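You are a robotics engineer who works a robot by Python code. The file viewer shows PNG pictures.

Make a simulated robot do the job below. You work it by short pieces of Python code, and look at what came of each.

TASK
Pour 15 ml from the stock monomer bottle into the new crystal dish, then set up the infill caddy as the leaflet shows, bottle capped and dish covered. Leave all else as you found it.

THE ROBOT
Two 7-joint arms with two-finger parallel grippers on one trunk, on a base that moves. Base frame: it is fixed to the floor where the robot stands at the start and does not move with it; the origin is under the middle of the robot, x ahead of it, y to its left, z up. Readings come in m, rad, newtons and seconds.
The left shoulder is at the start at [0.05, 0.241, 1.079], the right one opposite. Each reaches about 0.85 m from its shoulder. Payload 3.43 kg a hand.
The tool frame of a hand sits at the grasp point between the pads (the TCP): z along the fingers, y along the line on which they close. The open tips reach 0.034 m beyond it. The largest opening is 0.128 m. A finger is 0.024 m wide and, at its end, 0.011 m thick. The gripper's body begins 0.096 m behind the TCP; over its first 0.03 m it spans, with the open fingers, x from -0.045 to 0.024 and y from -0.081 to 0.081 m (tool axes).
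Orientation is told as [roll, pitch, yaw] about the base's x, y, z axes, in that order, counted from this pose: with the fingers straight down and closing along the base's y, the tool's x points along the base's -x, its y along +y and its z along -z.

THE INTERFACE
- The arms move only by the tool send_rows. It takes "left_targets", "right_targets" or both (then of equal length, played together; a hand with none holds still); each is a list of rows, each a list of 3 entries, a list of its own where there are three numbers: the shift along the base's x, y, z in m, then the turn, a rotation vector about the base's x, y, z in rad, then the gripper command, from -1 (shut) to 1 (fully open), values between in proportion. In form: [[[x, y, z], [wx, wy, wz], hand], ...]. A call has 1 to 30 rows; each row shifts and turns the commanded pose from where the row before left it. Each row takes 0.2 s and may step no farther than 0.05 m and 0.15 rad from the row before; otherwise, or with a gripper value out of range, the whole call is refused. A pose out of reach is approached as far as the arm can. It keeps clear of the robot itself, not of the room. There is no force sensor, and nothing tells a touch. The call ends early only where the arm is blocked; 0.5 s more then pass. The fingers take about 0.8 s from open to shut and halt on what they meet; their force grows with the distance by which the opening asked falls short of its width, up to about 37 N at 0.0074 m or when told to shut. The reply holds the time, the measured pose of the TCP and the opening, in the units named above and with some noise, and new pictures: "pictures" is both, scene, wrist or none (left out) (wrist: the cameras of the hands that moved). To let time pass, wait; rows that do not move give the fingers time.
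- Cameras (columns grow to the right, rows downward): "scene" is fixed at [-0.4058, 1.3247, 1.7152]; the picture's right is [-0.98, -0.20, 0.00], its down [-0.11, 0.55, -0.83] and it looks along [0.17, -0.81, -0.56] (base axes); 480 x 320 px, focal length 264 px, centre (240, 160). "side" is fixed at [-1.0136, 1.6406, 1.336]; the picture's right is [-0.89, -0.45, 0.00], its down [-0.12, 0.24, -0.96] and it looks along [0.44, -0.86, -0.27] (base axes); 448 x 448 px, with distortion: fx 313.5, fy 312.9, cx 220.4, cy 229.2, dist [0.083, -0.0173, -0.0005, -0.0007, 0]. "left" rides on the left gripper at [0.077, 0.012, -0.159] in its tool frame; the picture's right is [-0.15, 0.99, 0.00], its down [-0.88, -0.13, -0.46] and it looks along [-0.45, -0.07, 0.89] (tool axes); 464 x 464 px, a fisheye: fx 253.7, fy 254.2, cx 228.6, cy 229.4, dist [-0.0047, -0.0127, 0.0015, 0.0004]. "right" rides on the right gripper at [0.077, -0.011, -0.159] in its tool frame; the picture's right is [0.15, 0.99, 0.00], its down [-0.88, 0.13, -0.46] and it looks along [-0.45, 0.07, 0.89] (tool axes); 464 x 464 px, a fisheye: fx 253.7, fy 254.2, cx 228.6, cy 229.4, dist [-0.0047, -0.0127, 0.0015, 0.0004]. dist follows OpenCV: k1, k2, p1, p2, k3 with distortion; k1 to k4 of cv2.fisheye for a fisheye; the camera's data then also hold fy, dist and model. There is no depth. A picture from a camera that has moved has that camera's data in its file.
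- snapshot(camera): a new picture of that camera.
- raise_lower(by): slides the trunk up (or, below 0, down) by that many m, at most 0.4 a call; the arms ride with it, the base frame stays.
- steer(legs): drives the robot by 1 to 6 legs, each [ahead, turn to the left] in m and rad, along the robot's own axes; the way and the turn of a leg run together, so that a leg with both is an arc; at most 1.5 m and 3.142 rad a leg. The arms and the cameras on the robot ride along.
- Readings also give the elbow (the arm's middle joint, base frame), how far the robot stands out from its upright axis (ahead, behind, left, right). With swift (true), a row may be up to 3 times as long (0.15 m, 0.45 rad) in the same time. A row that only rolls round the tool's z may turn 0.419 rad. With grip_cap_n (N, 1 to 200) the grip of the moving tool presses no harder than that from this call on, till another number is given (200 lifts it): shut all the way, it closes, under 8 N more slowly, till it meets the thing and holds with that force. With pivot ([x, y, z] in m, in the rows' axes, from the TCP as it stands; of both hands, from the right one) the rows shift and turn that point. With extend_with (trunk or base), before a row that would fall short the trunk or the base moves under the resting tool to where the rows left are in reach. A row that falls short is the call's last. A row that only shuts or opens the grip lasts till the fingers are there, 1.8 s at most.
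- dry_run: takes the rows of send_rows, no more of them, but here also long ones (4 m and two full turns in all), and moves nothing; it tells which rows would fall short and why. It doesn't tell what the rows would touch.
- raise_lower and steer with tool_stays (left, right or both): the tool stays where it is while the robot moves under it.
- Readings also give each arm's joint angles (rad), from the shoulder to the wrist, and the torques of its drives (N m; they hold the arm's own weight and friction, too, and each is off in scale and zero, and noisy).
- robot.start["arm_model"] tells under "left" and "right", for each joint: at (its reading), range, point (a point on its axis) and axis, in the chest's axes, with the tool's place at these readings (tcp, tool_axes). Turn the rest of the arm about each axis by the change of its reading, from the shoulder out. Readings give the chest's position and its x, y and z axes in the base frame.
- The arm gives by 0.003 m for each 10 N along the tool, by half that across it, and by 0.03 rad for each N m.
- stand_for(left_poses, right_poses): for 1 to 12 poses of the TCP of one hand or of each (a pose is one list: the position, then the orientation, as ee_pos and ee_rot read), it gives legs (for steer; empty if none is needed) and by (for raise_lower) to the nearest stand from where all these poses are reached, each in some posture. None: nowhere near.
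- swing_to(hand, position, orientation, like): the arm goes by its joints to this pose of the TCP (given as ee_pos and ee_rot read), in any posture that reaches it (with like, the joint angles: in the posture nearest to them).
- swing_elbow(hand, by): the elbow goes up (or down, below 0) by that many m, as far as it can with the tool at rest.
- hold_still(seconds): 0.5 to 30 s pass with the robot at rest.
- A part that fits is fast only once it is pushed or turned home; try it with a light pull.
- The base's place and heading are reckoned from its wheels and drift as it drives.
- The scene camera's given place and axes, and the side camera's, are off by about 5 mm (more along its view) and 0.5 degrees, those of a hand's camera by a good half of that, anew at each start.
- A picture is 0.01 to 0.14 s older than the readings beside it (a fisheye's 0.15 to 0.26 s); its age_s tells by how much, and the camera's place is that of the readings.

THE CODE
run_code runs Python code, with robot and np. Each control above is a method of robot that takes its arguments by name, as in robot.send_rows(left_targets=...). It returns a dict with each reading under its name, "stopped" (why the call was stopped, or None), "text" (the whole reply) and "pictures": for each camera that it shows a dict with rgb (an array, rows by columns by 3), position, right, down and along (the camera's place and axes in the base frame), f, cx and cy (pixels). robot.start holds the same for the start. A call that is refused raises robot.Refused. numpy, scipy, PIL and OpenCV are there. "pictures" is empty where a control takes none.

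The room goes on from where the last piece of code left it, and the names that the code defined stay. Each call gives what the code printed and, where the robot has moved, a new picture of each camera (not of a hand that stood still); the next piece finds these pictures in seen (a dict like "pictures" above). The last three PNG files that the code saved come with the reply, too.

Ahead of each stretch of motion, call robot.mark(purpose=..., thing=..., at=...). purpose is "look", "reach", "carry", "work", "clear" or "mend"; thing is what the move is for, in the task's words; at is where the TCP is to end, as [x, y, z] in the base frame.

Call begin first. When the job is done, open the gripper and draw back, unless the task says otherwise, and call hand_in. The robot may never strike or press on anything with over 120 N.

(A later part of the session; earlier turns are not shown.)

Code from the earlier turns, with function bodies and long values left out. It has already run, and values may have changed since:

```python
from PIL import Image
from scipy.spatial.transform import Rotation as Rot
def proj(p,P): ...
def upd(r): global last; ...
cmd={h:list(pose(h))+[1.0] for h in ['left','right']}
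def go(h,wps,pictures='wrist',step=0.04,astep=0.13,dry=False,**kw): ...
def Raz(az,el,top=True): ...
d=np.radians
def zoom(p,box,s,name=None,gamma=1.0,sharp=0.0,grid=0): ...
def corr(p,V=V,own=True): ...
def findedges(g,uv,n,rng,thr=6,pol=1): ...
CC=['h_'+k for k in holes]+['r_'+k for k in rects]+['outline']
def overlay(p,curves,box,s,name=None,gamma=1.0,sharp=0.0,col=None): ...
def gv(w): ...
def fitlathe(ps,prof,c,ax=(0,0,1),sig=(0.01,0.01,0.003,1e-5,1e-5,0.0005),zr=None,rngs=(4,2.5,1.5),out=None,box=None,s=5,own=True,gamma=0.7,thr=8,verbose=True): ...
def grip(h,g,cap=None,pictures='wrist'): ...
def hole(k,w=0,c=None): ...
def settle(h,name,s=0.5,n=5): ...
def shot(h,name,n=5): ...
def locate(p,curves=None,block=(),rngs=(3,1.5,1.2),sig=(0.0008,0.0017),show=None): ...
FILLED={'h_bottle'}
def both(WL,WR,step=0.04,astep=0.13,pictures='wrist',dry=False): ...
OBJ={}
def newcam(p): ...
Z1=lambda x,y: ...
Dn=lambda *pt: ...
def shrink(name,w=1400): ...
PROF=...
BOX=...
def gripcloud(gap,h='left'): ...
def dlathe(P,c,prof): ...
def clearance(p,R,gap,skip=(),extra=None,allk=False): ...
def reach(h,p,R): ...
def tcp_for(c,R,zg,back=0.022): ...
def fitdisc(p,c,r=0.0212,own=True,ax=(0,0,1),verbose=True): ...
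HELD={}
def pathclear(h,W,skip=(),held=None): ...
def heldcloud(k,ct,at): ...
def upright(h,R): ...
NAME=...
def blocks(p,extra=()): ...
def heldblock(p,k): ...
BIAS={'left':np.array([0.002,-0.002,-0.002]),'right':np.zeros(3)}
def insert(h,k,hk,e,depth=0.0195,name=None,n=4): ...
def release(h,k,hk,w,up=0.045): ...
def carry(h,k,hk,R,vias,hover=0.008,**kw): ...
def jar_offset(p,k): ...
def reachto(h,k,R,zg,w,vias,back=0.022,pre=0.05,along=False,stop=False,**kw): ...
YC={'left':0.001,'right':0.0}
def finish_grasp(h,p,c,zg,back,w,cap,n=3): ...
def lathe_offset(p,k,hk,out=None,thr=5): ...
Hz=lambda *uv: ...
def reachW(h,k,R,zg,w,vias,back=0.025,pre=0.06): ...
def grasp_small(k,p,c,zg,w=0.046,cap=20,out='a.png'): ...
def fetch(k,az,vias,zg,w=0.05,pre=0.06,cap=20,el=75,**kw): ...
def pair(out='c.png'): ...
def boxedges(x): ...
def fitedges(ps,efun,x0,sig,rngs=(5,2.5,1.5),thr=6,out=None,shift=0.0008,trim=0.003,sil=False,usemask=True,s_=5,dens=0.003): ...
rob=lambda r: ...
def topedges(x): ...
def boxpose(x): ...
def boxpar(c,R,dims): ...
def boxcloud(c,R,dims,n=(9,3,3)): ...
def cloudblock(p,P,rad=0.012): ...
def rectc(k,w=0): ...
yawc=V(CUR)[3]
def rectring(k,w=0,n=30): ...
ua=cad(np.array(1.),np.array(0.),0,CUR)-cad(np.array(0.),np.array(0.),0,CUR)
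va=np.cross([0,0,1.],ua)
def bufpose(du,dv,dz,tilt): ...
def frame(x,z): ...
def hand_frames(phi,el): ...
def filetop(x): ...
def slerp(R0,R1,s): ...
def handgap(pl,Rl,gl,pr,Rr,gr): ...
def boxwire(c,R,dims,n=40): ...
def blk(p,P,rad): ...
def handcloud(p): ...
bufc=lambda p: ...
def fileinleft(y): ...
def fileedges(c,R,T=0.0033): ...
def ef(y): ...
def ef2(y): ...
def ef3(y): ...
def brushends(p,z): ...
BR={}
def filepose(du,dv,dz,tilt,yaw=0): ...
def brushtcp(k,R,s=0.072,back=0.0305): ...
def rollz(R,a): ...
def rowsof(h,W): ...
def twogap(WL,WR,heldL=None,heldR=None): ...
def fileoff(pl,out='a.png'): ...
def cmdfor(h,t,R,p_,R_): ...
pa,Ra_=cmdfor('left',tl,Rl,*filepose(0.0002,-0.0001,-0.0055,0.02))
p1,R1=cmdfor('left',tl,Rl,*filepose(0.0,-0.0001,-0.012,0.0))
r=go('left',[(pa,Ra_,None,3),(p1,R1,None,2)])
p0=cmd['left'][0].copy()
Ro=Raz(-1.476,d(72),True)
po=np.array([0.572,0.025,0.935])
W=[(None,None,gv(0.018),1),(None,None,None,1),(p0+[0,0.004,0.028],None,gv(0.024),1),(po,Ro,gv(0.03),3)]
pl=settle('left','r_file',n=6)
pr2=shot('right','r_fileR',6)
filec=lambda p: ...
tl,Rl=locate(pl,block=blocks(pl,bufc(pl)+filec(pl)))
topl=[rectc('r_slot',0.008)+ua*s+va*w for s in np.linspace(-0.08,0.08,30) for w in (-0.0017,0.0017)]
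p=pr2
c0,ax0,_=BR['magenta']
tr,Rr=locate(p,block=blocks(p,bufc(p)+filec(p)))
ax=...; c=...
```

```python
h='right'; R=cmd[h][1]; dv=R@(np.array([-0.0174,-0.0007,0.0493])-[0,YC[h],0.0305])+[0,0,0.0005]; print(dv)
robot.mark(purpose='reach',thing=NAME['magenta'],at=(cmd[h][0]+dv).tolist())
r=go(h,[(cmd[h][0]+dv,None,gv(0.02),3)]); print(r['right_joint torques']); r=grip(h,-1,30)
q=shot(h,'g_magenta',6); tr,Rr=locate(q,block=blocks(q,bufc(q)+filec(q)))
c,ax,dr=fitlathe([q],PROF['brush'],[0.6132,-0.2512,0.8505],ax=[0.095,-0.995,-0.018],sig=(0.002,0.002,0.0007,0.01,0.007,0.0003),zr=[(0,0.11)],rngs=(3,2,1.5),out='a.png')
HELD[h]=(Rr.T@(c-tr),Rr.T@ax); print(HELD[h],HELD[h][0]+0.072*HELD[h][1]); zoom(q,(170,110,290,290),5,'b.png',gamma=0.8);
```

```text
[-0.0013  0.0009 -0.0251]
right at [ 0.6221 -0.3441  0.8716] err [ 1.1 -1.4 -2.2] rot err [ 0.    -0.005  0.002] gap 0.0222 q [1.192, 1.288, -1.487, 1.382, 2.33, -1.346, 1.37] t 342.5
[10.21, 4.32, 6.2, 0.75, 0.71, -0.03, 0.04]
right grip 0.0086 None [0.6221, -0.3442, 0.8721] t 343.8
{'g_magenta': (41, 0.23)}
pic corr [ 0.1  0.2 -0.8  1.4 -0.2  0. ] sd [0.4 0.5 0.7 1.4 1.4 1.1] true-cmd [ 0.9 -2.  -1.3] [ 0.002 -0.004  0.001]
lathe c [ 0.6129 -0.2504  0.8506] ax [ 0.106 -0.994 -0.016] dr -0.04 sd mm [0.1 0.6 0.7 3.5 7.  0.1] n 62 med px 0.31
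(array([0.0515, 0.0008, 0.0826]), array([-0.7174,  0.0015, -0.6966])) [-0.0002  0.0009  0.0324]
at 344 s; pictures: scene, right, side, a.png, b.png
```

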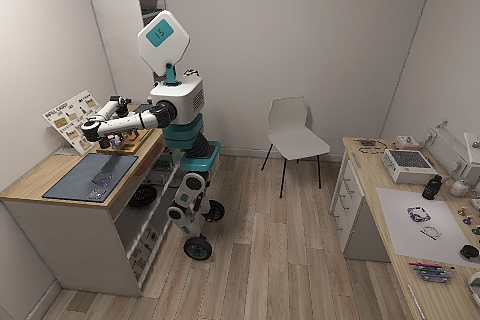

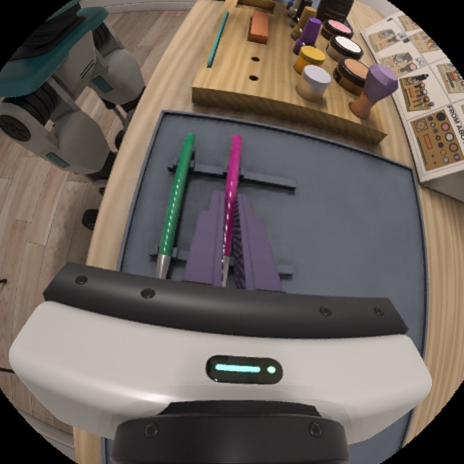

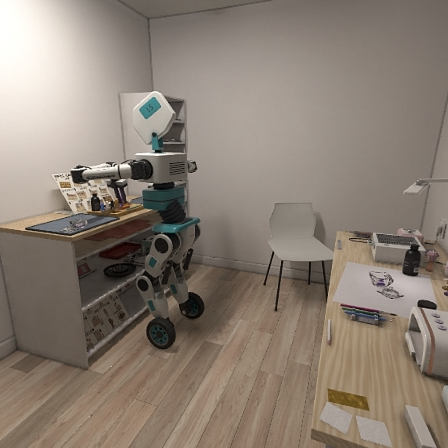

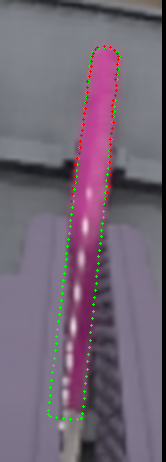

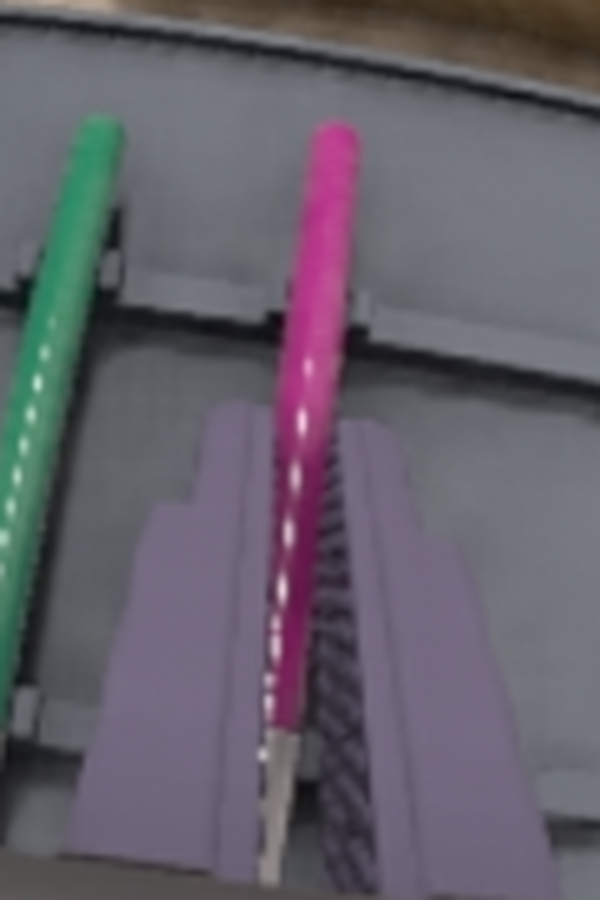

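```python
def brushcloud(ct,at): return np.array([ct+at*s for s in np.linspace(0,0.174,30)])
def brushcarry(k,hk,az=1.3,hover=0.007):
    h='right'; ct,at=HELD[h]; Rq=upright(h,Raz(az,d(45),False)); ph=hole(hk,hover)-Rq@ct-BIAS[h]; p0,R0,_=cmd[h]
    rv=Rot.from_matrix(R0.T@Rq).as_rotvec(); assert rv[2]<0, rv
    W=[(p0+[0,0,0.012],None,None,1),(p0+[0,0,0.04],None,None,1),(p0+[0,0.02,0.085],slerp(R0,Rq,0.2),None,3),((p0+ph)/2*[1,1,0]+[0,0,0.995],slerp(R0,Rq,0.65),None,6),(ph+[0,-0.012,0.028],Rq,None,5),(ph,Rq,None,2)]
    hc=brushcloud(ct,at); pc=pathclear(h,W,held=hc); dr_=go(h,W,dry=True); tg=twogap([(None,None,None,18)],W,None,hc)
    low=min((hc@R_.T+p_)[:,2].min() for p_,R_,_ in rowsof(h,W)[3:-2]); print(pc,dr_,min(tg),low)
    assert min(pc[2:])[0]>8 and 'every' in dr_ and min(tg)>25
    robot.mark(purpose='carry',thing=NAME[k],at=(ph-[0,0,hover+0.02]).tolist())
    go(h,W,swift=True)
def brushsee(k,hk,tag,first=False):
    upd(robot.hold_still(seconds=0.5)); pr=shot('right','hR_'+k+tag,6); pl=shot('left','hL_'+k+tag,6); ct,at=HELD['right']
    PB=brushcloud(ct,at)@pr['R'].T+pr['tcp']; SB=[hole(j,z) for j in ('b1','b2') if 'h_'+j in FILLED for z in np.arange(0,0.15,0.006)]
    cv=[c for c in CC if c not in FILLED and c!='h_'+hk]
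    tr,Rr=locate(pr,curves=cv,block=blocks(pr,bufc(pr)+filec(pr)+blk(pr,PB,0.006)+blk(pr,SB,0.005)+blk(pr,handcloud(pl)[::3],0.004)))
    tl,Rl=locate(pl,curves=cv,block=blocks(pl,bufc(pl)+filec(pl)+blk(pl,PB,0.006)+blk(pl,SB,0.005)+blk(pl,handcloud(pr)[::3],0.004)))
    c,ax,dr=fitlathe([pr,pl],PROF['brush'],tr+Rr@ct,ax=Rr@at,sig=(0.002,0.002,0.002,0.02,0.02,0.0002),zr=[(0,0.05)],rngs=(3,2,1.5))
    f=lambda e:(np.array([e@ua,e@va,e[2]])*1000).round(2); print('pred',f(tr+Rr@ct-hole(hk)),'seen',f(c-hole(hk)),'ax',f(ax))
    ims=[]
    for p in (pr,pl):
        u=proj(corr(p),hole(hk)).round().astype(int); b=(max(u[0]-25,0),max(u[1]-35,0),u[0]+25,u[1]+35); t_=np.linspace(0,6.28,28)
        rg=lambda c_,r_:c_+r_*(np.cos(t_)[:,None]*ua+np.sin(t_)[:,None]*va)
        ims.append(overlay(p,[rg(hole(hk),0.00515),rg(c,0.0045)],b,11,gamma=0.8))
    hh=max(i.shape[0] for i in ims); Image.fromarray(np.hstack([np.pad(i,((0,hh-i.shape[0]),(0,4),(0,0))) for i in ims])).save('a.png')
    return tr,Rr,c,ax,pr,pl
brushcarry('magenta','b1'); tr,Rr,c,ax,pr,pl=brushsee('magenta','b1','1')
```

```text
[(-12, 'rest'), (0, 'rest'), (29, 'rest'), (67, 'file'), (44, 'file'), (46, 'buffer')] every row is in reach 102 0.8936401701604828
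right at [ 0.6025 -0.1401  0.9582] err [-1.1 -1.2 -1.9] rot err [ 0.003 -0.     0.003] gap 0.0086 q [1.157, 1.274, -1.269, 2.154, 1.817, -0.84, -0.565] t 347.9
{'hR_magenta1': (44, 0.21)}
pic corr [-0.8  0.7  0.1 -0.5  1.2 -0.5] sd [0.3 0.4 0.5 1.5 1.  1.4] true-cmd [ 0.5 -3.4 -2.3] [0.001 0.001 0.003]
{'hL_magenta1': (18, 0.2)}
pic corr [ 0.1 -0.4 -1.   1.3 -0.2  0.3] sd [0.4 0.4 0.4 1.4 1.5 1.5] true-cmd [ 2.1 -1.3  0.4] [-0.002 -0.003  0.005]
lathe c [ 0.61   -0.1168  0.8609] ax [-0.007 -0.041  0.999] dr -0.25 sd mm [0.1 0.3 0.3 9.2 2.9 0. ] n 106 med px 0.19
pred [ 1.63 -1.01  5.94] seen [-0.84 -0.08  3.43] ax [ 40.38 -10.82 999.13]
at 348 s; pictures: scene, right, side, a.png
```

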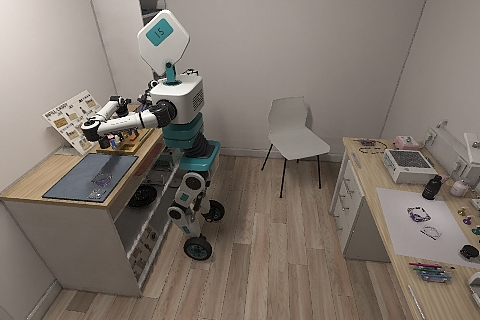

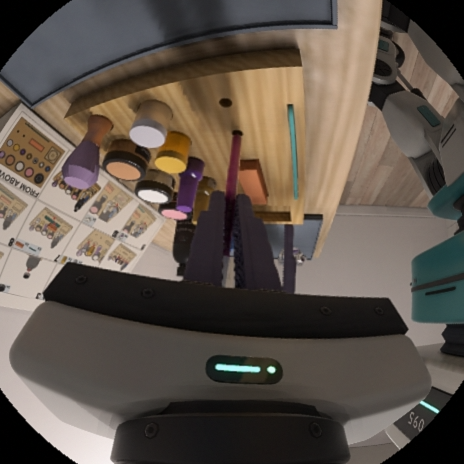

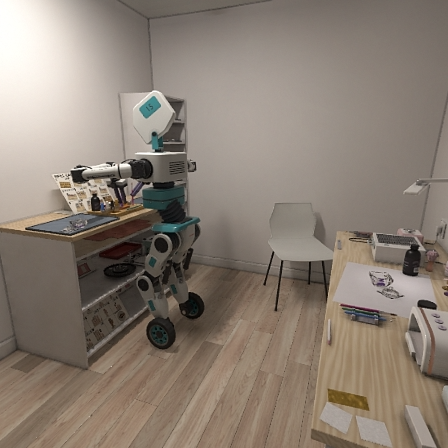

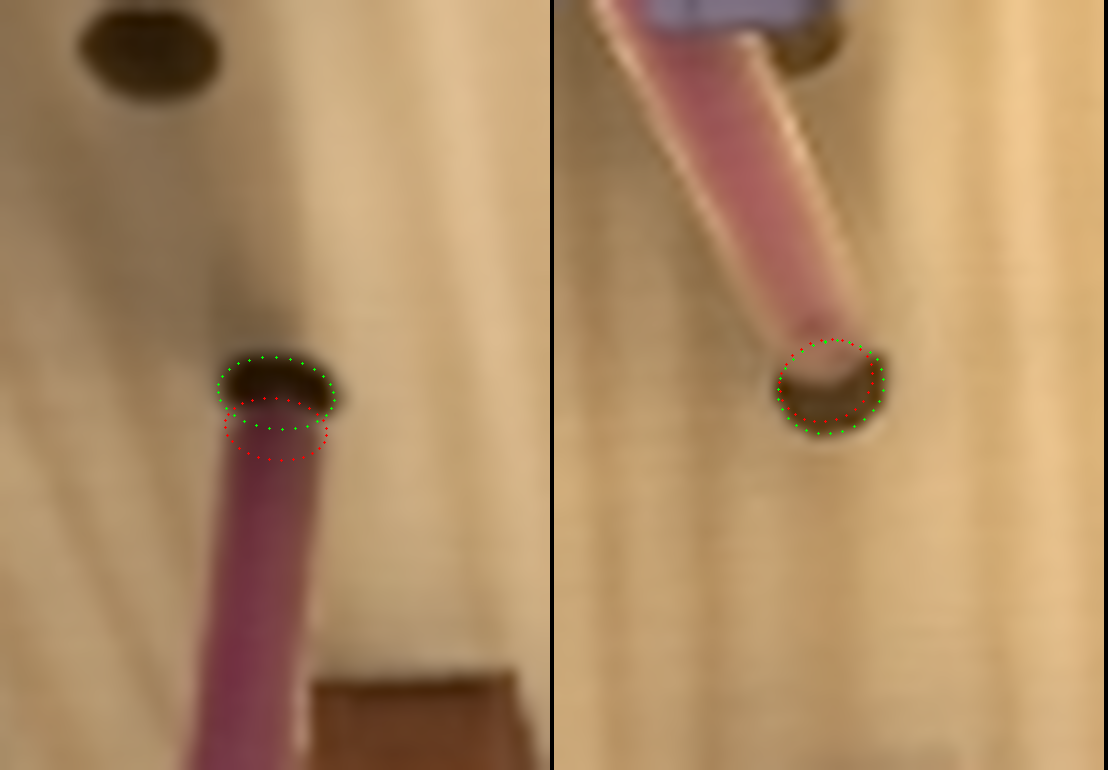

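```python
def brushfit(k,hk,pr,pl,c0,ax0,out='a.png'):
    ps=[]; t_=np.linspace(0,6.283,48,endpoint=False); rg=lambda c_,r_:c_+r_*(np.cos(t_)[:,None]*ua+np.sin(t_)[:,None]*va)
    for p in (pr,pl):
        q=dict(corr(p)); g=p['f32'].mean(2); P=rg(hole(hk),0.00515); uv=proj(q,P); n=proj(q,rg(hole(hk),0.0056))-uv; n/=np.linalg.norm(n,axis=1)[:,None]
        B=proj(q,np.array([c0+ax0*s for s in np.arange(0,0.05,0.001)])); rad=0.0045*254/np.linalg.norm(c0-q['position'])
        e,ok=findedges(g,uv,n,1.5,thr=10,pol=1); ok&=np.min(np.linalg.norm(uv[:,None]-B[None],axis=2),1)>rad+0.7
        sh=np.zeros(2)
        if ok.sum()>8:
            A=np.c_[n[ok],np.ones(ok.sum())]; s=np.linalg.solve(A.T@A+np.diag([1.,1.,8.]),A.T@((e-uv)*n).sum(1)[ok]); sh=s[:2]
        print('hole shift px',sh.round(2),ok.sum())
        q['cx']=q['cx']+sh[0]; q['cy']=q['cy']+sh[1]; ps.append(q)
    c,ax,dr=fitlathe(ps,PROF['brush'],c0,ax=ax0,sig=(0.0015,0.0015,0.0015,0.01,0.01,0.0002),zr=[(0,0.05)],rngs=(1.5,1.2,1.2),thr=6)
    f=lambda e:(np.array([e@ua,e@va,e[2]])*1000).round(2); print('start',f(c0-hole(hk)),'seen',f(c-hole(hk)),'ax',f(ax))
    ims=[]
    for p in ps:
        u=proj(p,hole(hk)).round().astype(int); b=(max(u[0]-20,0),max(u[1]-28,0),u[0]+20,u[1]+28)
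        ims.append(overlay(p,[rg(hole(hk),0.00515)[::2],rg(c,0.0045)[::2],np.vstack([rg(c+ax*s,0.0045)[::4] for s in (0.02,)])],b,14,gamma=0.8))
    hh=max(i.shape[0] for i in ims); Image.fromarray(np.hstack([np.pad(i,((0,hh-i.shape[0]),(0,4),(0,0))) for i in ims])).save(out)
    return c,ax
ct,at=HELD['right']; c,ax=brushfit('magenta','b1',pr,pl,tr+Rr@ct,Rr@at)
```

```text
hole shift px [ 0.2  -0.51] 30
hole shift px [0.06 0.05] 30
lathe c [ 0.6094 -0.1194  0.8642] ax [-0.009  0.007  1.   ] dr 0.47 sd mm [0.1 0.2 0.2 6.4 3.3 0. ] n 100 med px 0.29
start [ 1.63 -1.01  5.94] seen [ 1.67 -0.92  6.75] ax [ -7.66  -8.47 999.93]
at 348 s; pictures: a.png
```

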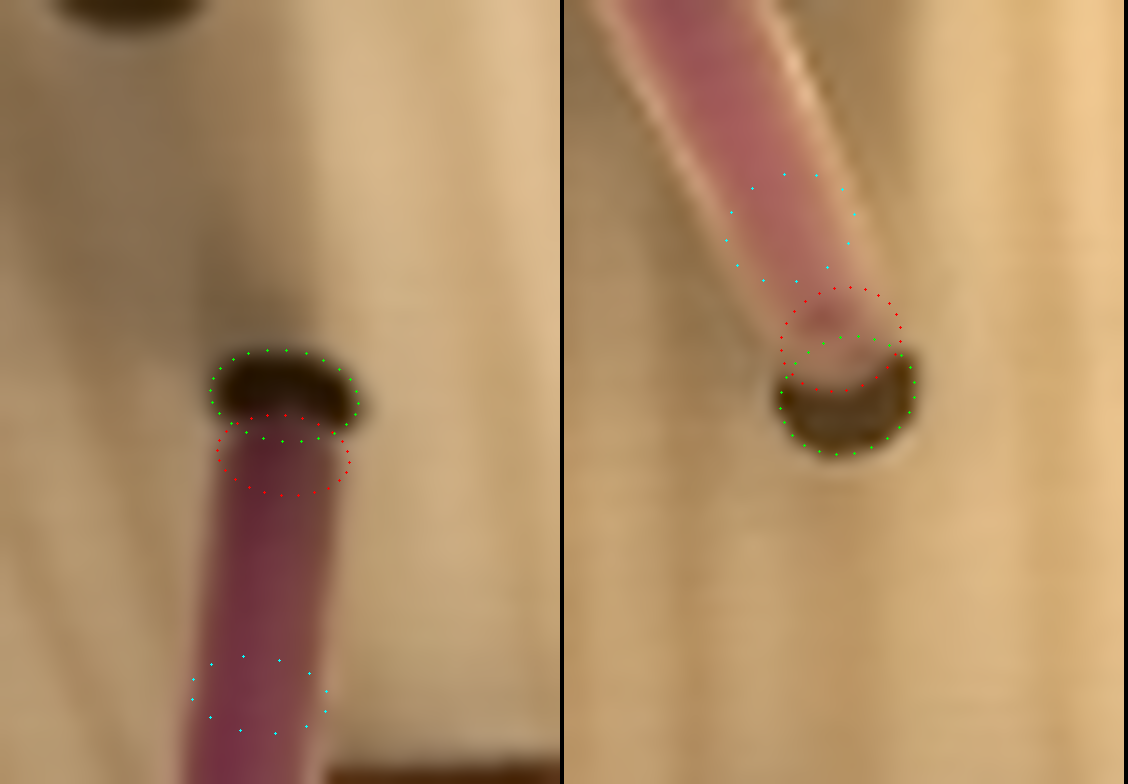

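```python
def brushsee(k,hk,tag,hold=True):
    if hold: upd(robot.hold_still(seconds=0.5))
    pr=shot('right','hR_'+k+tag,6); pl=shot('left','hL_'+k+tag,6); ct,at=HELD['right']
    PB=brushcloud(ct,at)@pr['R'].T+pr['tcp']; SB=[hole(j,z) for j in ('b1','b2') if 'h_'+j in FILLED for z in np.arange(0,0.15,0.006)]
    cv=[c for c in CC if c not in FILLED and c!='h_'+hk]
    tr,Rr=locate(pr,curves=cv,block=blocks(pr,bufc(pr)+filec(pr)+blk(pr,PB,0.006)+blk(pr,SB,0.005)+blk(pr,handcloud(pl)[::3],0.004)))
    tl,Rl=locate(pl,curves=cv,block=blocks(pl,bufc(pl)+filec(pl)+blk(pl,PB,0.006)+blk(pl,SB,0.005)+blk(pl,handcloud(pr)[::3],0.004)))
    c,ax=brushfit(k,hk,pr,pl,tr+Rr@ct,Rr@at); return tr,Rr,c,ax,pr,pl
e=c-hole('b1'); e[2]-=0.0004
go(h,[(cmd[h][0]-e+[0,0,0.0015],None,None,2)]); tr,Rr,c,ax,pr,pl=brushsee('magenta','b1','2')
```

```text
right at [ 0.6045 -0.1386  0.9534] err [ 0.2 -1.4 -1.9] rot err [0.001 0.002 0.003] gap 0.0086 q [1.148, 1.264, -1.276, 2.147, 1.805, -0.831, -0.564] t 349.2
{'hR_magenta2': (47, 0.2)}
pic corr [-1.5  0.8 -0.6 -0.8  0.9 -0.8] sd [0.3 0.4 0.5 1.5 0.9 1.4] true-cmd [ 1.4 -3.  -3.2] [0.004 0.002 0.003]
{'hL_magenta2': (18, 0.27)}
pic corr [ 0.1 -0.5 -1.   1.4 -0.2  0.3] sd [0.4 0.4 0.4 1.4 1.5 1.5] true-cmd [ 2.1 -1.3  0.4] [-0.002 -0.003  0.005]
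hole shift px [ 0.51 -0.03] 11
hole shift px [ 0.37 -0.43] 14
lathe c [ 0.6111 -0.1167  0.8557] ax [-0.004 -0.     1.   ] dr 0.45 sd mm [0.1 0.2 0.2 6.1 3.  0. ] n 104 med px 0.23
start [-0.57  0.8   0.27] seen [-0.86  1.06 -1.73] ax [ -0.08  -4.2  999.99]
at 350 s; pictures: scene, right, side, a.png
```

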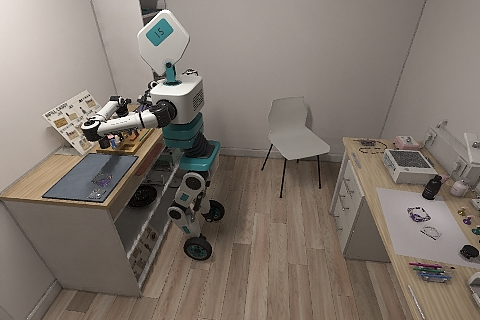

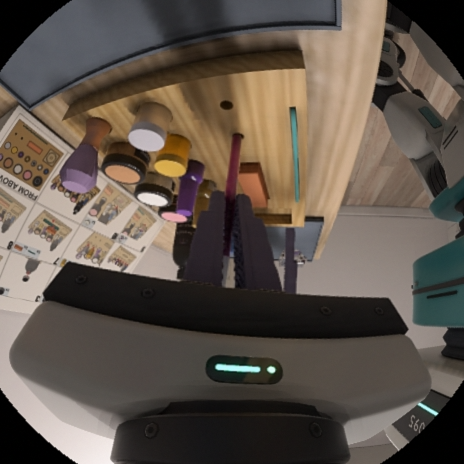

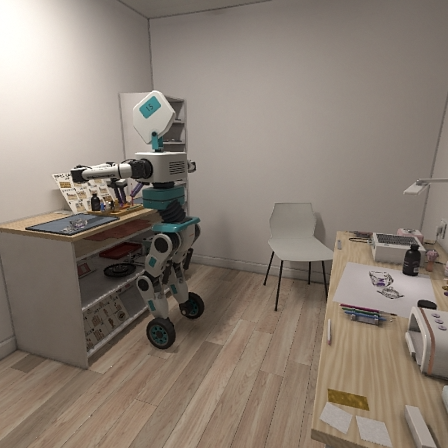

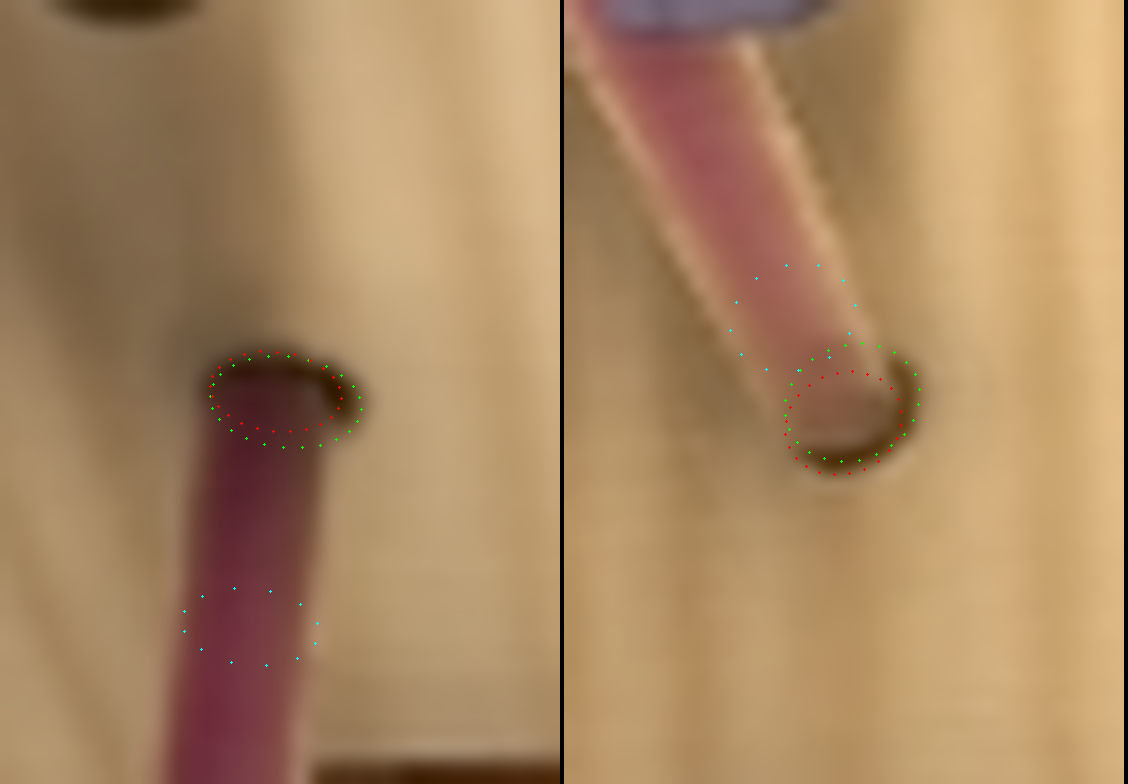

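```python
p0=cmd[h][0].copy(); a=p0-va*0.0008+ua*0.0001
r=go(h,[(a,None,None,2),(a-[0,0,0.0045],None,None,3)]); print(r['right_joint torques']); tr,Rr,c,ax,pr,pl=brushsee('magenta','b1','3')
```

```text
right at [ 0.6036 -0.138   0.9491] err [ 0.  -0.6 -1.7] rot err [0.    0.001 0.001] gap 0.0086 q [1.141, 1.26, -1.279, 2.147, 1.796, -0.824, -0.565] t 350.9
[9.69, 3.15, 6.44, 1.45, 0.22, 0.83, 0.03]
{'hR_magenta3': (44, 0.17)}
pic corr [-0.7 -0.6 -0.6  0.4  0.7  0.1] sd [0.3 0.4 0.4 1.5 0.9 1.3] true-cmd [ 1.8 -2.5 -2.1] [0.001 0.003 0.002]
{'hL_magenta3': (18, 0.18)}
pic corr [ 0.1 -0.5 -1.   1.3 -0.2  0.3] sd [0.4 0.4 0.4 1.4 1.5 1.5] true-cmd [ 2.1 -1.3  0.4] [-0.002 -0.003  0.005]
hole shift px [0. 0.] 5
hole shift px [ 0.35 -0.49] 9
lathe c [ 0.6103 -0.1167  0.8556] ax [0.009 0.011 1.   ] dr 0.2 sd mm [0.1 0.2 0.2 6.1 3.1 0. ] n 115 med px 0.46
start [-0.62  0.37 -3.27] seen [-0.89  0.23 -1.85] ax [-10.17   9.9  999.9 ]
at 351 s; pictures: scene, right, side, a.png
```

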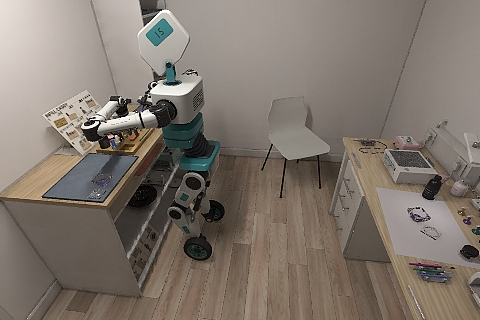

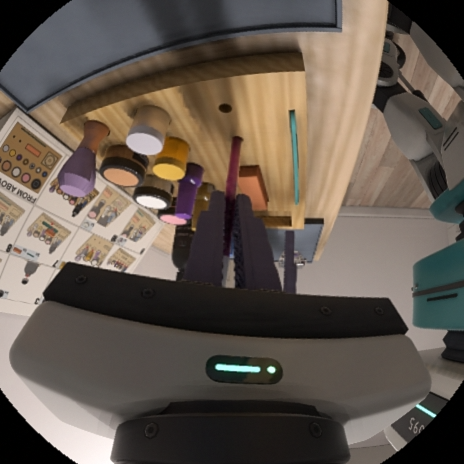

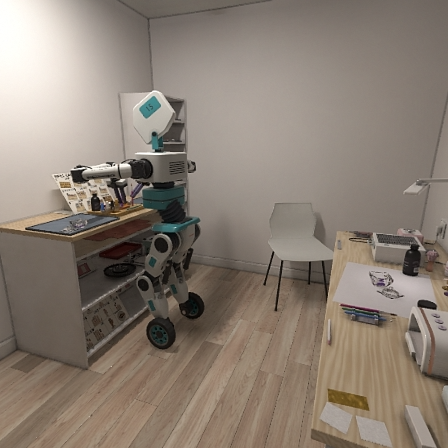

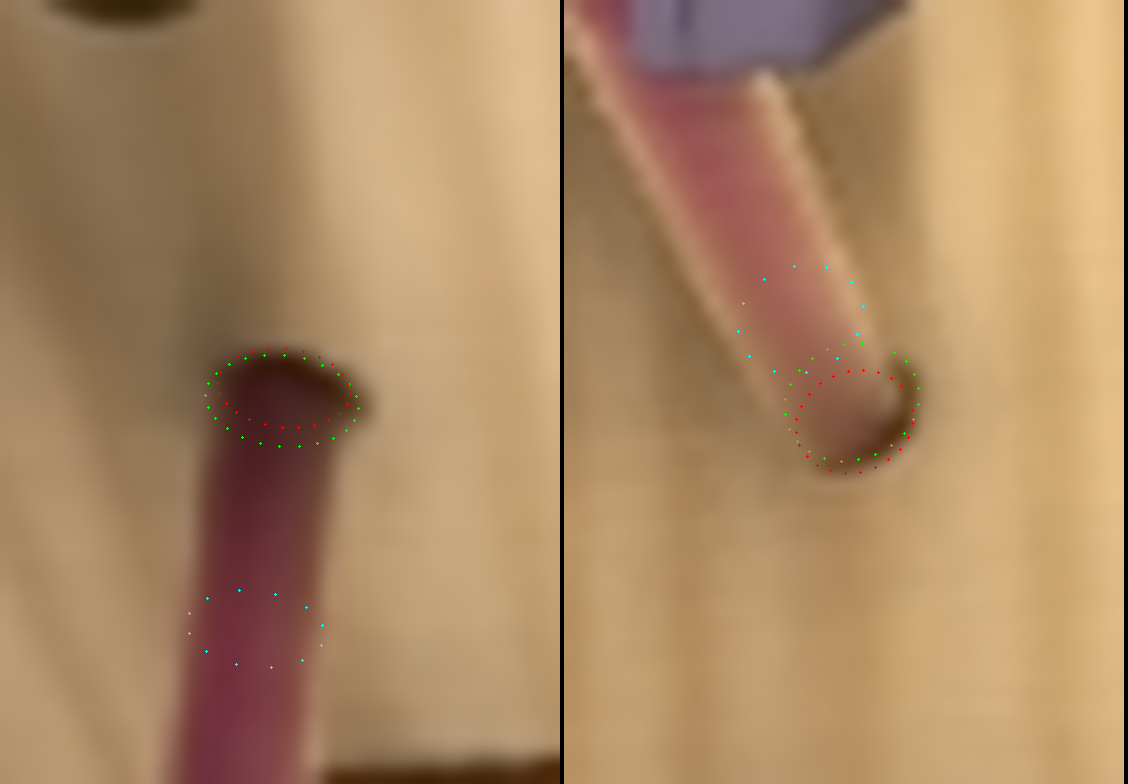

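```python
r=go(h,[(cmd[h][0]-[0,0,0.016]+ua*0.0003,None,None,4)]); print(r['right_joint torques']); p=shot(h,'i_magenta',4); ct,at=HELD[h]
tr,Rr=locate(p,curves=[c_ for c_ in CC if c_ not in FILLED and c_!='h_b1'],block=blocks(p,bufc(p)+filec(p)+blk(p,brushcloud(ct,at)@p['R'].T+p['tcp'],0.006)))
e=tr+Rr@ct-hole('b1'); print((np.array([e@ua,e@va,e[2]])*1000).round(1)); pl=shot('left','iL',4); zoom(pl,(130,0,250,120),6,'a.png');
```

```text
right at [ 0.6031 -0.1392  0.9332] err [-0.5 -1.5 -1.6] rot err [0.002 0.001 0.001] gap 0.0086 q [1.107, 1.258, -1.295, 2.138, 1.775, -0.789, -0.586] t 352.7
[9.38, 4.2, 6.15, 2.27, 0.25, 0.8, 0.05]
{'i_magenta': (41, 0.26)}
pic corr [-2.   0.5 -0.4 -0.2 -0.7 -0.8] sd [0.3 0.4 0.5 1.5 1.  1.4] true-cmd [ 1.  -1.8 -1.6] [0.003 0.001 0.002]
[ -1.3  -0.2 -18.7]
at 353 s; pictures: scene, right, side, a.png
```

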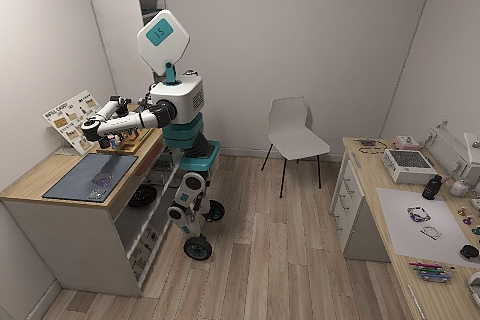

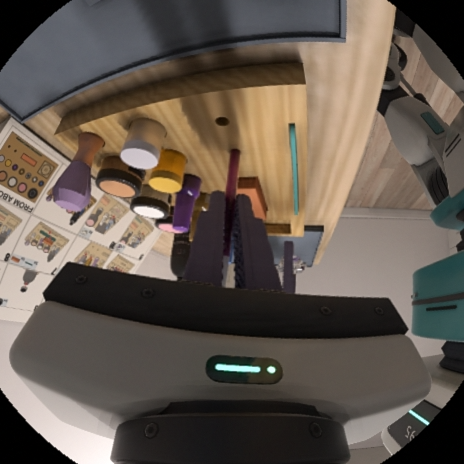

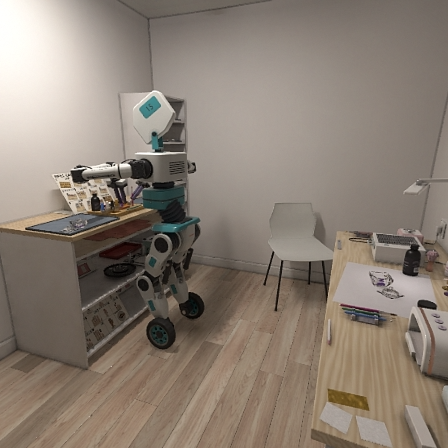

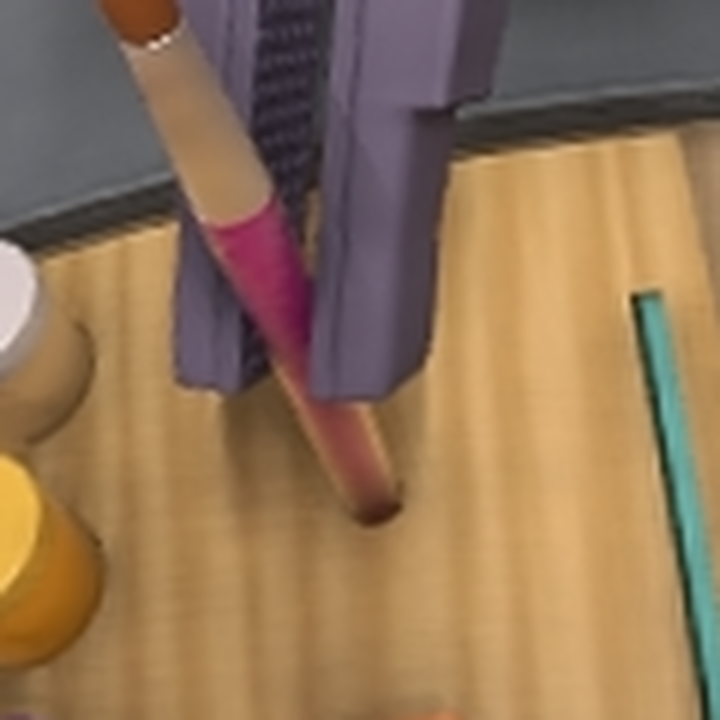

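```python
p0,R0,_=cmd[h]; bk=-R0[:,2]*[1,1,0]; bk/=np.linalg.norm(bk)
robot.mark(purpose='clear',thing=NAME['magenta'],at=(p0+bk*0.04).tolist())
go(h,[(p0-[0,0,0.001],None,gv(0.026),1),(None,None,None,1),(p0+bk*0.04+[0,0,0.012],None,None,2)])
FILLED.add('h_b1'); PROF['magenta']=[(0,0),(0.0045,0),(0.008,0.06),(0.014,0.172),(0,0.172)]; OBJ['magenta']=hole('b1',-0.02)
BIAS[h]=np.array([0.0008,-0.002,-0.0018])
BR['green']=(np.array([0.5697,-0.2612,0.8498]),np.array([0.099,-0.995,-0.018]),0)
Rbt=Raz(yawc+np.pi/2+0.004,d(45),True); pb=brushtcp('green',Rbt); p0,R0,_=cmd[h]; print(Rot.from_matrix(R0.T@Rbt).as_rotvec())
W=[((0.585,-0.235,0.965),slerp(R0,Rbt,0.3),None,4),((0.578,-0.32,0.95),slerp(R0,Rbt,0.8),gv(0.024),6),(pb+[0,0,0.05]-BIAS[h],Rbt,gv(0.022),3),(pb+[0,0,0.026]-BIAS[h],Rbt,None,2)]
pc=pathclear(h,W); dr_=go(h,W,dry=True); print(pc,dr_); assert min(pc)[0]>5 and 'every' in dr_
robot.mark(purpose='reach',thing=NAME['green'],at=pb.tolist()); go(h,W,swift=True)
p=settle(h,'p_green',n=6); SB=lambda p:blk(p,[hole(j,z) for j in ('b1','b2') if 'h_'+j in FILLED for z in np.arange(0,0.15,0.006)],0.007)
tr,Rr=locate(p,block=blocks(p,bufc(p)+filec(p)+SB(p)))
c,ax,dr=fitlathe([p],PROF['brush'],BR['green'][0],ax=BR['green'][1],sig=(0.002,0.002,0.0007,0.01,0.007,0.0003),zr=[(0,0.11)],rngs=(3,2,1.5),out='a.png'); gp=Rr.T@(c+ax*0.072-tr); print(gp,Rr.T@ax)
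```

```text
right at [ 0.5936 -0.1766  0.9472] err [ 0.7 -0.4  0.4] rot err [0.002 0.001 0.001] gap 0.026 q [1.086, 1.388, -1.248, 2.145, 1.929, -0.827, -0.745] t 354.0
[0.0214 0.3792 2.8565]
[(26, 'magenta'), (53, 'rest'), (33, 'rest'), (9, 'rest')] every row is in reach
right at [ 0.5783 -0.3527  0.8978] err [ 0.1 -0.4 -0.1] rot err [ 0.001 -0.001  0.004] gap 0.0227 q [1.016, 1.442, -1.279, 1.56, 2.311, -1.36, 1.414] t 357.4
{'p_green': (46, 0.31)}
pic corr [ 0.3 -1.1 -0.4  1.6  0.9  3.8] sd [0.5 0.5 0.7 1.4 1.4 1. ] true-cmd [0.1 0.6 0.2] [ 0.001 -0.     0.002]
lathe c [ 0.5701 -0.2582  0.8501] ax [ 0.082 -0.996 -0.017] dr 0.04 sd mm [0.1 0.5 0.7 1.4 7.  0.1] n 95 med px 0.3
[-0.0194 -0.      0.0502] [-0.7179 -0.019  -0.6959]
at 358 s; pictures: scene, right, side, a.png
```

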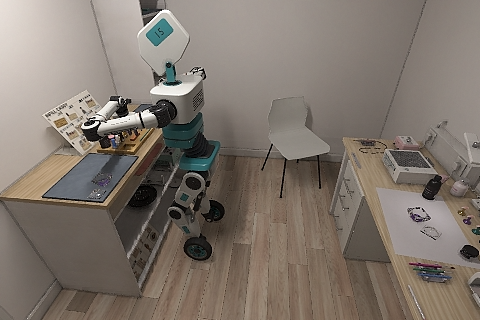

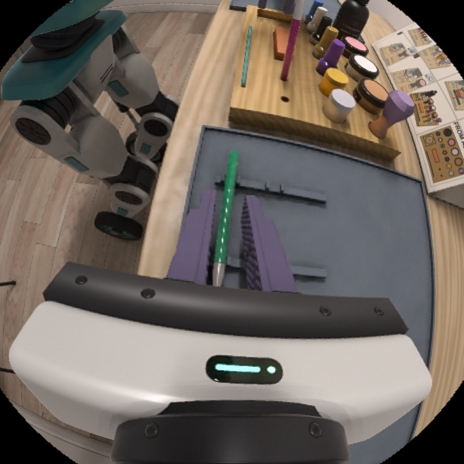

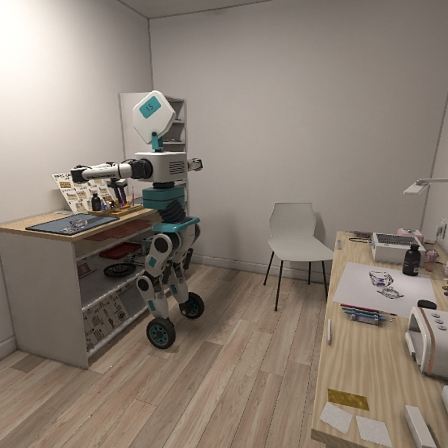

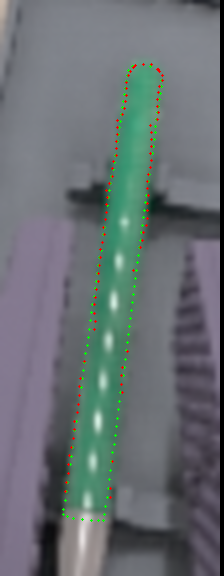

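```python
R=cmd[h][1]; dv=R@(gp-[0,YC[h]+0.0002,0.0305])+[0,0,0.0008]; print(dv)
r=go(h,[(cmd[h][0]+dv,None,gv(0.019),3)]); print(r['right_joint torques']); r=grip(h,-1,30); assert 0.007<r['right_finger_gap']<0.010
q=shot(h,'g_green',6); tr,Rr=locate(q,block=blocks(q,bufc(q)+filec(q)+SB(q)))
c,ax,dr=fitlathe([q],PROF['brush'],[0.5699,-0.260,0.8501],ax=[0.095,-0.995,-0.018],sig=(0.002,0.002,0.0007,0.01,0.007,0.0003),zr=[(0,0.11)],rngs=(3,2,1.5),out='b.png')
HELD[h]=(Rr.T@(c-tr),Rr.T@ax); print(HELD[h],HELD[h][0]+0.072*HELD[h][1]); assert (HELD[h][0]+0.072*HELD[h][1])[2]<0.036
BIAS[h]=np.array([0.0012,-0.0026,-0.0024])
brushcarry('green','b2',az=1.3,hover=0.006); tr,Rr,c,ax,pr,pl=brushsee('green','b2','1')
```

```text
[-0.0007  0.0001 -0.0269]
right at [ 0.5785 -0.3528  0.8709] err [ 1.1 -0.6 -0.1] rot err [ 0.001 -0.002  0.007] gap 0.0185 q [0.97, 1.415, -1.297, 1.527, 2.311, -1.316, 1.361] t 359.0
[7.32, 7.14, 5.13, 1.21, 0.28, -0.18, 0.01]
right grip 0.0085 None [0.578, -0.353, 0.8709] t 360.3
{'g_green': (38, 0.25)}
pic corr [ 0.2 -2.2 -1.2  3.2  1.   2.9] sd [0.5 0.5 0.7 1.4 1.4 1.1] true-cmd [ 0.2 -0.2  1.2] [ 0.005 -0.001 -0.   ]
lathe c [ 0.5691 -0.2591  0.8502] ax [ 0.099 -0.995 -0.017] dr 0.08 sd mm [0.1 0.6 0.7 3.3 7.  0.1] n 62 med px 0.25
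(array([0.0503, 0.0008, 0.082 ]), array([-0.7161, -0.0002, -0.698 ])) [-0.0013  0.0008  0.0317]
[(-13, 'rest'), (-3, 'rest'), (26, 'rest'), (64, 'rest'), (29, 'magenta'), (18, 'magenta')] every row is in reach 140 0.8938401701604828
right at [ 0.6085 -0.1804  0.9566] err [ 1.2  0.5 -2.5] rot err [0.005 0.002 0.003] gap 0.0085 q [1.026, 1.356, -1.127, 2.094, 1.941, -0.895, -0.745] t 364.4
{'hR_green1': (34, 0.22)}
pic corr [-0.8  1.6  1.2 -1.4 -2.5  0.9] sd [0.4 0.5 0.7 1.5 1.  1.4] true-cmd [ 2.1 -0.1 -1.1] [ 0.007  0.002 -0.003]
{'hL_green1': (14, 0.17)}
pic corr [ 0.   0.4  1.  -0.9  0.   0.6] sd [0.4 0.7 0.5 1.4 1.5 1.5] true-cmd [ 2.3  0.3 -1.3] [ 0.    -0.002  0.005]
hole shift px [-0.2   0.03] 42
hole shift px [ 0.64 -0.74] 16
lathe c [ 0.6149 -0.1567  0.8633] ax [ 0.002 -0.007  1.   ] dr -0.23 sd mm [0.1 0.3 0.3 7.7 3.2 0. ] n 80 med px 0.22
start [-2.97  1.06  7.39] seen [-3.65  1.18  5.82] ax [  6.8    1.53 999.98]
at 365 s; pictures: scene, right, side, b.png, a.png
```

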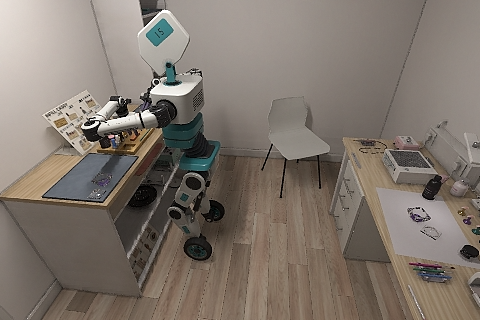

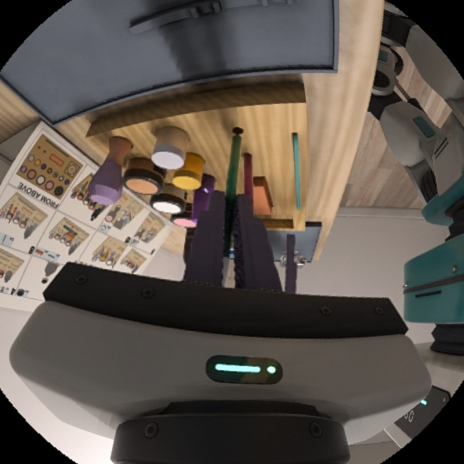

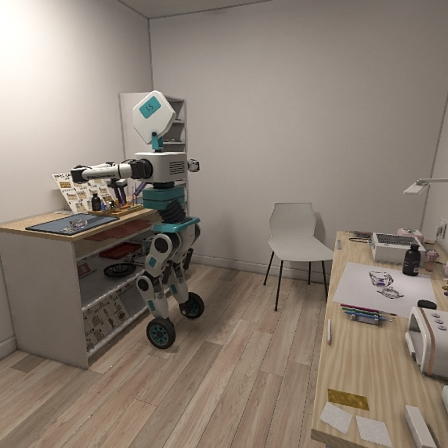

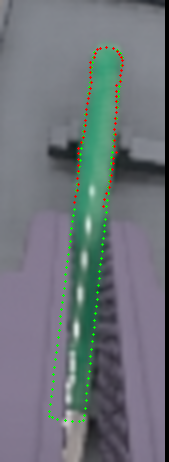

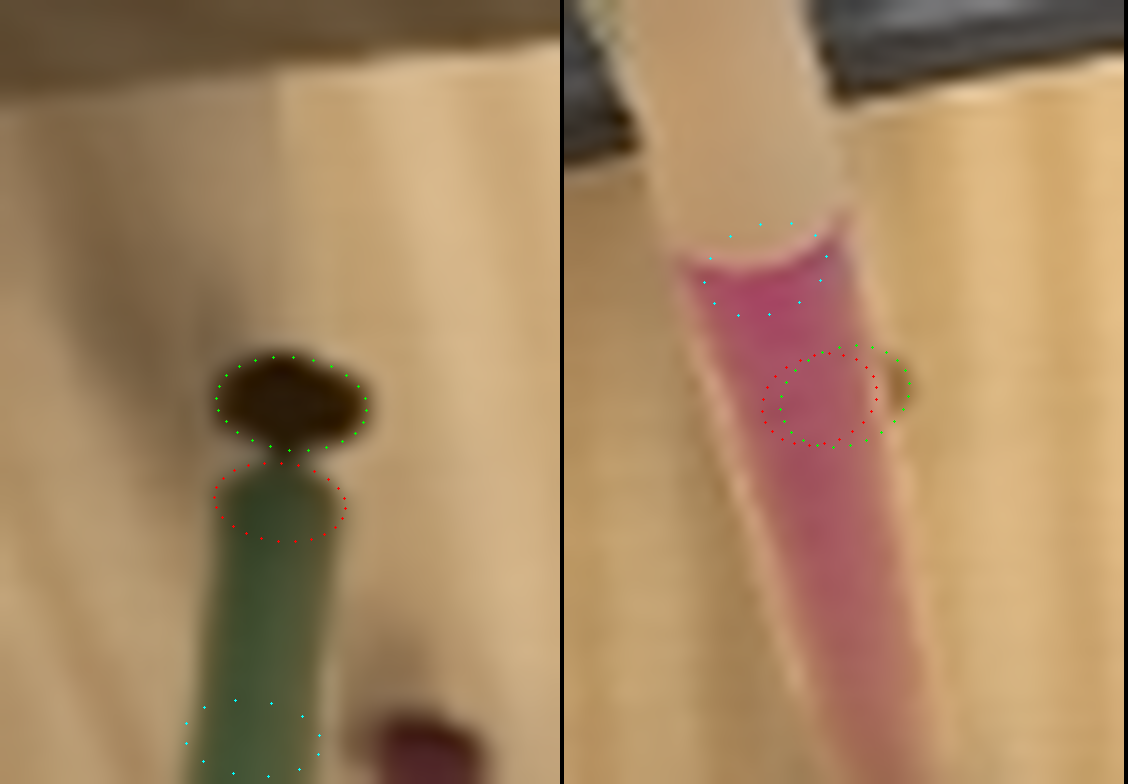

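```python
e=(tr+Rr@HELD[h][0])-hole('b2')
WR=[(cmd[h][0]-e+[0,0,0.003],None,None,3)]; WL=[(cmd['left'][0]+[-0.04,0.012,0],None,None,3)]
print(pathclear('left',WL),both(WL,WR,dry=True))
both(WL,WR); tr,Rr,c,ax,pr,pl=brushsee('green','b2','2')
```

```text
[(30, 'buffer')] every row is in reach
left at [0.5335 0.0352 0.9348] err [ 1.5 -1.8 -0.2] gap 0.0302 q [1.433, 0.586, -1.457, 2.159, -1.67, 1.349, 0.063] t 366.0
right at [ 0.6078 -0.1861  0.9519] err [ 1.3 -2.2 -2.8] gap 0.0085 q [1.012, 1.365, -1.131, 2.091, 1.948, -0.887, -0.768] t 366.0
{'hR_green2': (44, 0.25)}
pic corr [-0.5  1.4  0.9 -1.  -3.2  1.8] sd [0.4 0.5 0.7 1.5 1.  1.4] true-cmd [ 2.2 -1.5 -1. ] [ 0.007  0.002 -0.003]
{'hL_green2': (37, 0.32)}
pic corr [-1.4  1.1  0.6 -2.2 -1.8  3.4] sd [0.4 0.7 0.6 1.4 1.5 0.9] true-cmd [ 3.2  1.  -1.1] [ 0.    -0.006 -0.   ]
hole shift px [-0.7  -0.24] 19
hole shift px [ 0.21 -0.52] 30
lathe c [ 0.6137 -0.1613  0.8594] ax [-0.002 -0.011  1.   ] dr -0.08 sd mm [0.1 0.2 0.5 6.4 2.9 0. ] n 98 med px 0.15
start [ 1.3  -0.01  3.15] seen [ 0.81 -0.44  1.91] ax [ 10.74  -3.07 999.94]
at 366 s; pictures: scene, right, left, side, a.png
```

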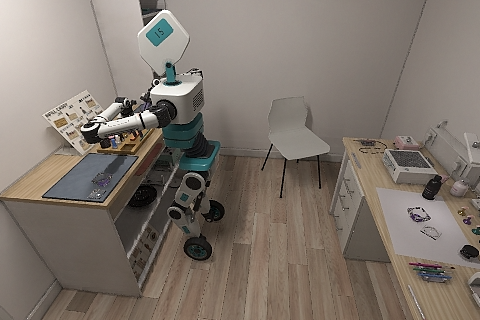

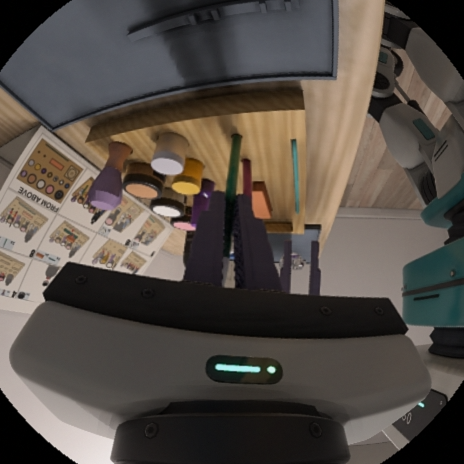

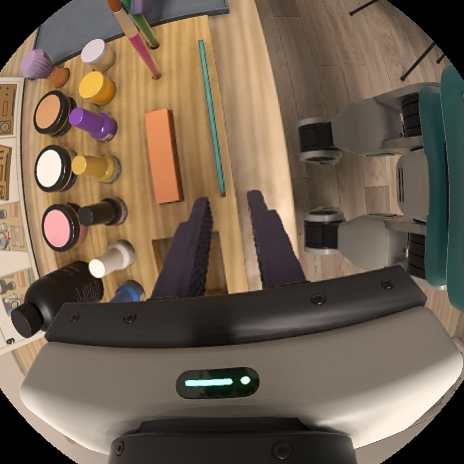

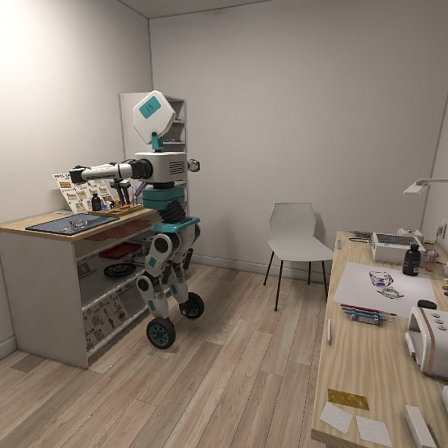

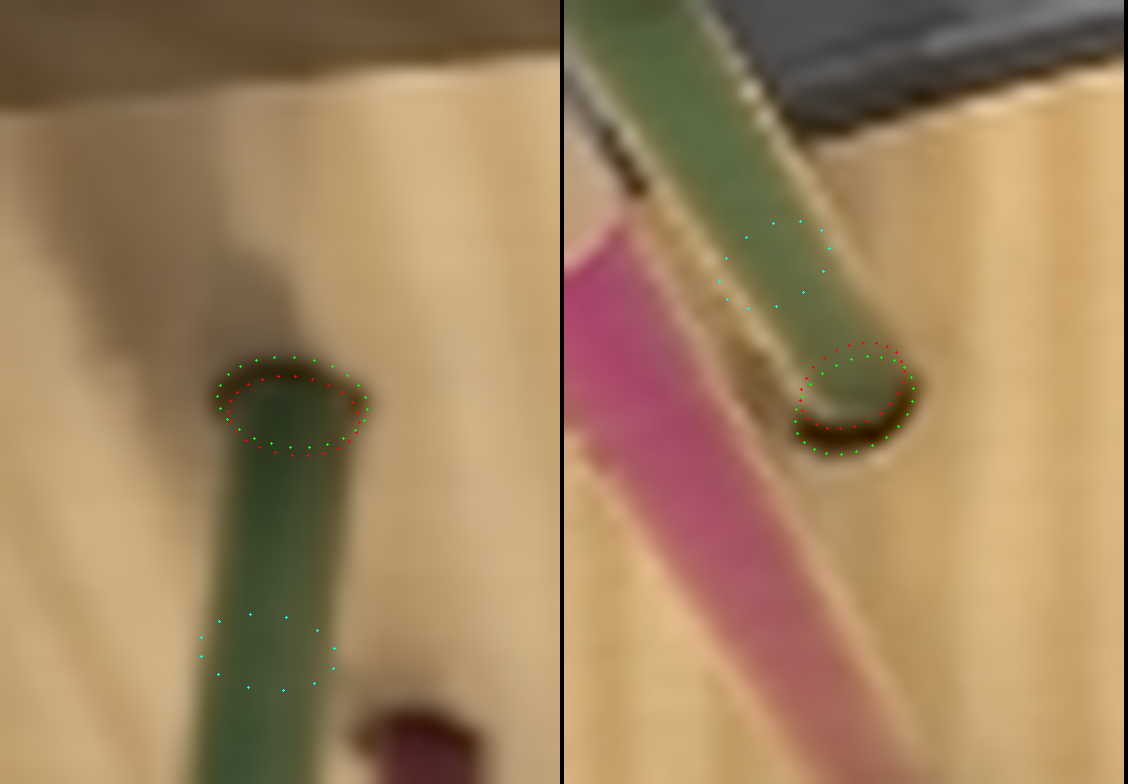

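```python
ct,at=HELD[h]; z0=(tr+Rr@ct-hole('b2'))[2]
p0=cmd[h][0].copy(); a=p0+va*0.00025-ua*0.0006
r=go(h,[(a-[0,0,0.0005],None,None,2),(a-[0,0,0.006],None,None,3)]); print(r['right_joint torques']); tr,Rr,c,ax,pr,pl=brushsee('green','b2','3',hold=False)
```

```text
right at [ 0.6067 -0.185   0.9461] err [-0.  -1.7 -2.6] rot err [0.006 0.003 0.003] gap 0.0085 q [1.002, 1.358, -1.138, 2.086, 1.939, -0.874, -0.771] t 367.7
[8.83, 4.92, 6.32, 1.61, 0.4, 0.68, 0.02]
{'hR_green3': (43, 0.3)}
pic corr [-0.5  2.4  1.4 -2.  -3.5  1.5] sd [0.4 0.5 0.7 1.5 1.  1.4] true-cmd [ 2.8 -0.3  0.4] [ 0.007  0.001 -0.002]
{'hL_green3': (37, 0.37)}
pic corr [-1.3  1.2  0.6 -2.3 -1.7  3.5] sd [0.4 0.7 0.6 1.4 1.5 0.9] true-cmd [ 3.2  1.  -1.1] [ 0.    -0.006 -0.   ]
hole shift px [ 0.05 -0.17] 9
hole shift px [ 0.29 -0.81] 12
lathe c [ 0.6151 -0.16    0.8559] ax [ 0.    -0.009  1.   ] dr 0.01 sd mm [0.1 0.2 0.2 6.  2.9 0. ] n 107 med px 0.17
start [-0.47  1.   -1.46] seen [-0.42  1.01 -1.51] ax [  9.14  -0.83 999.96]
at 368 s; pictures: scene, right, side, a.png
```

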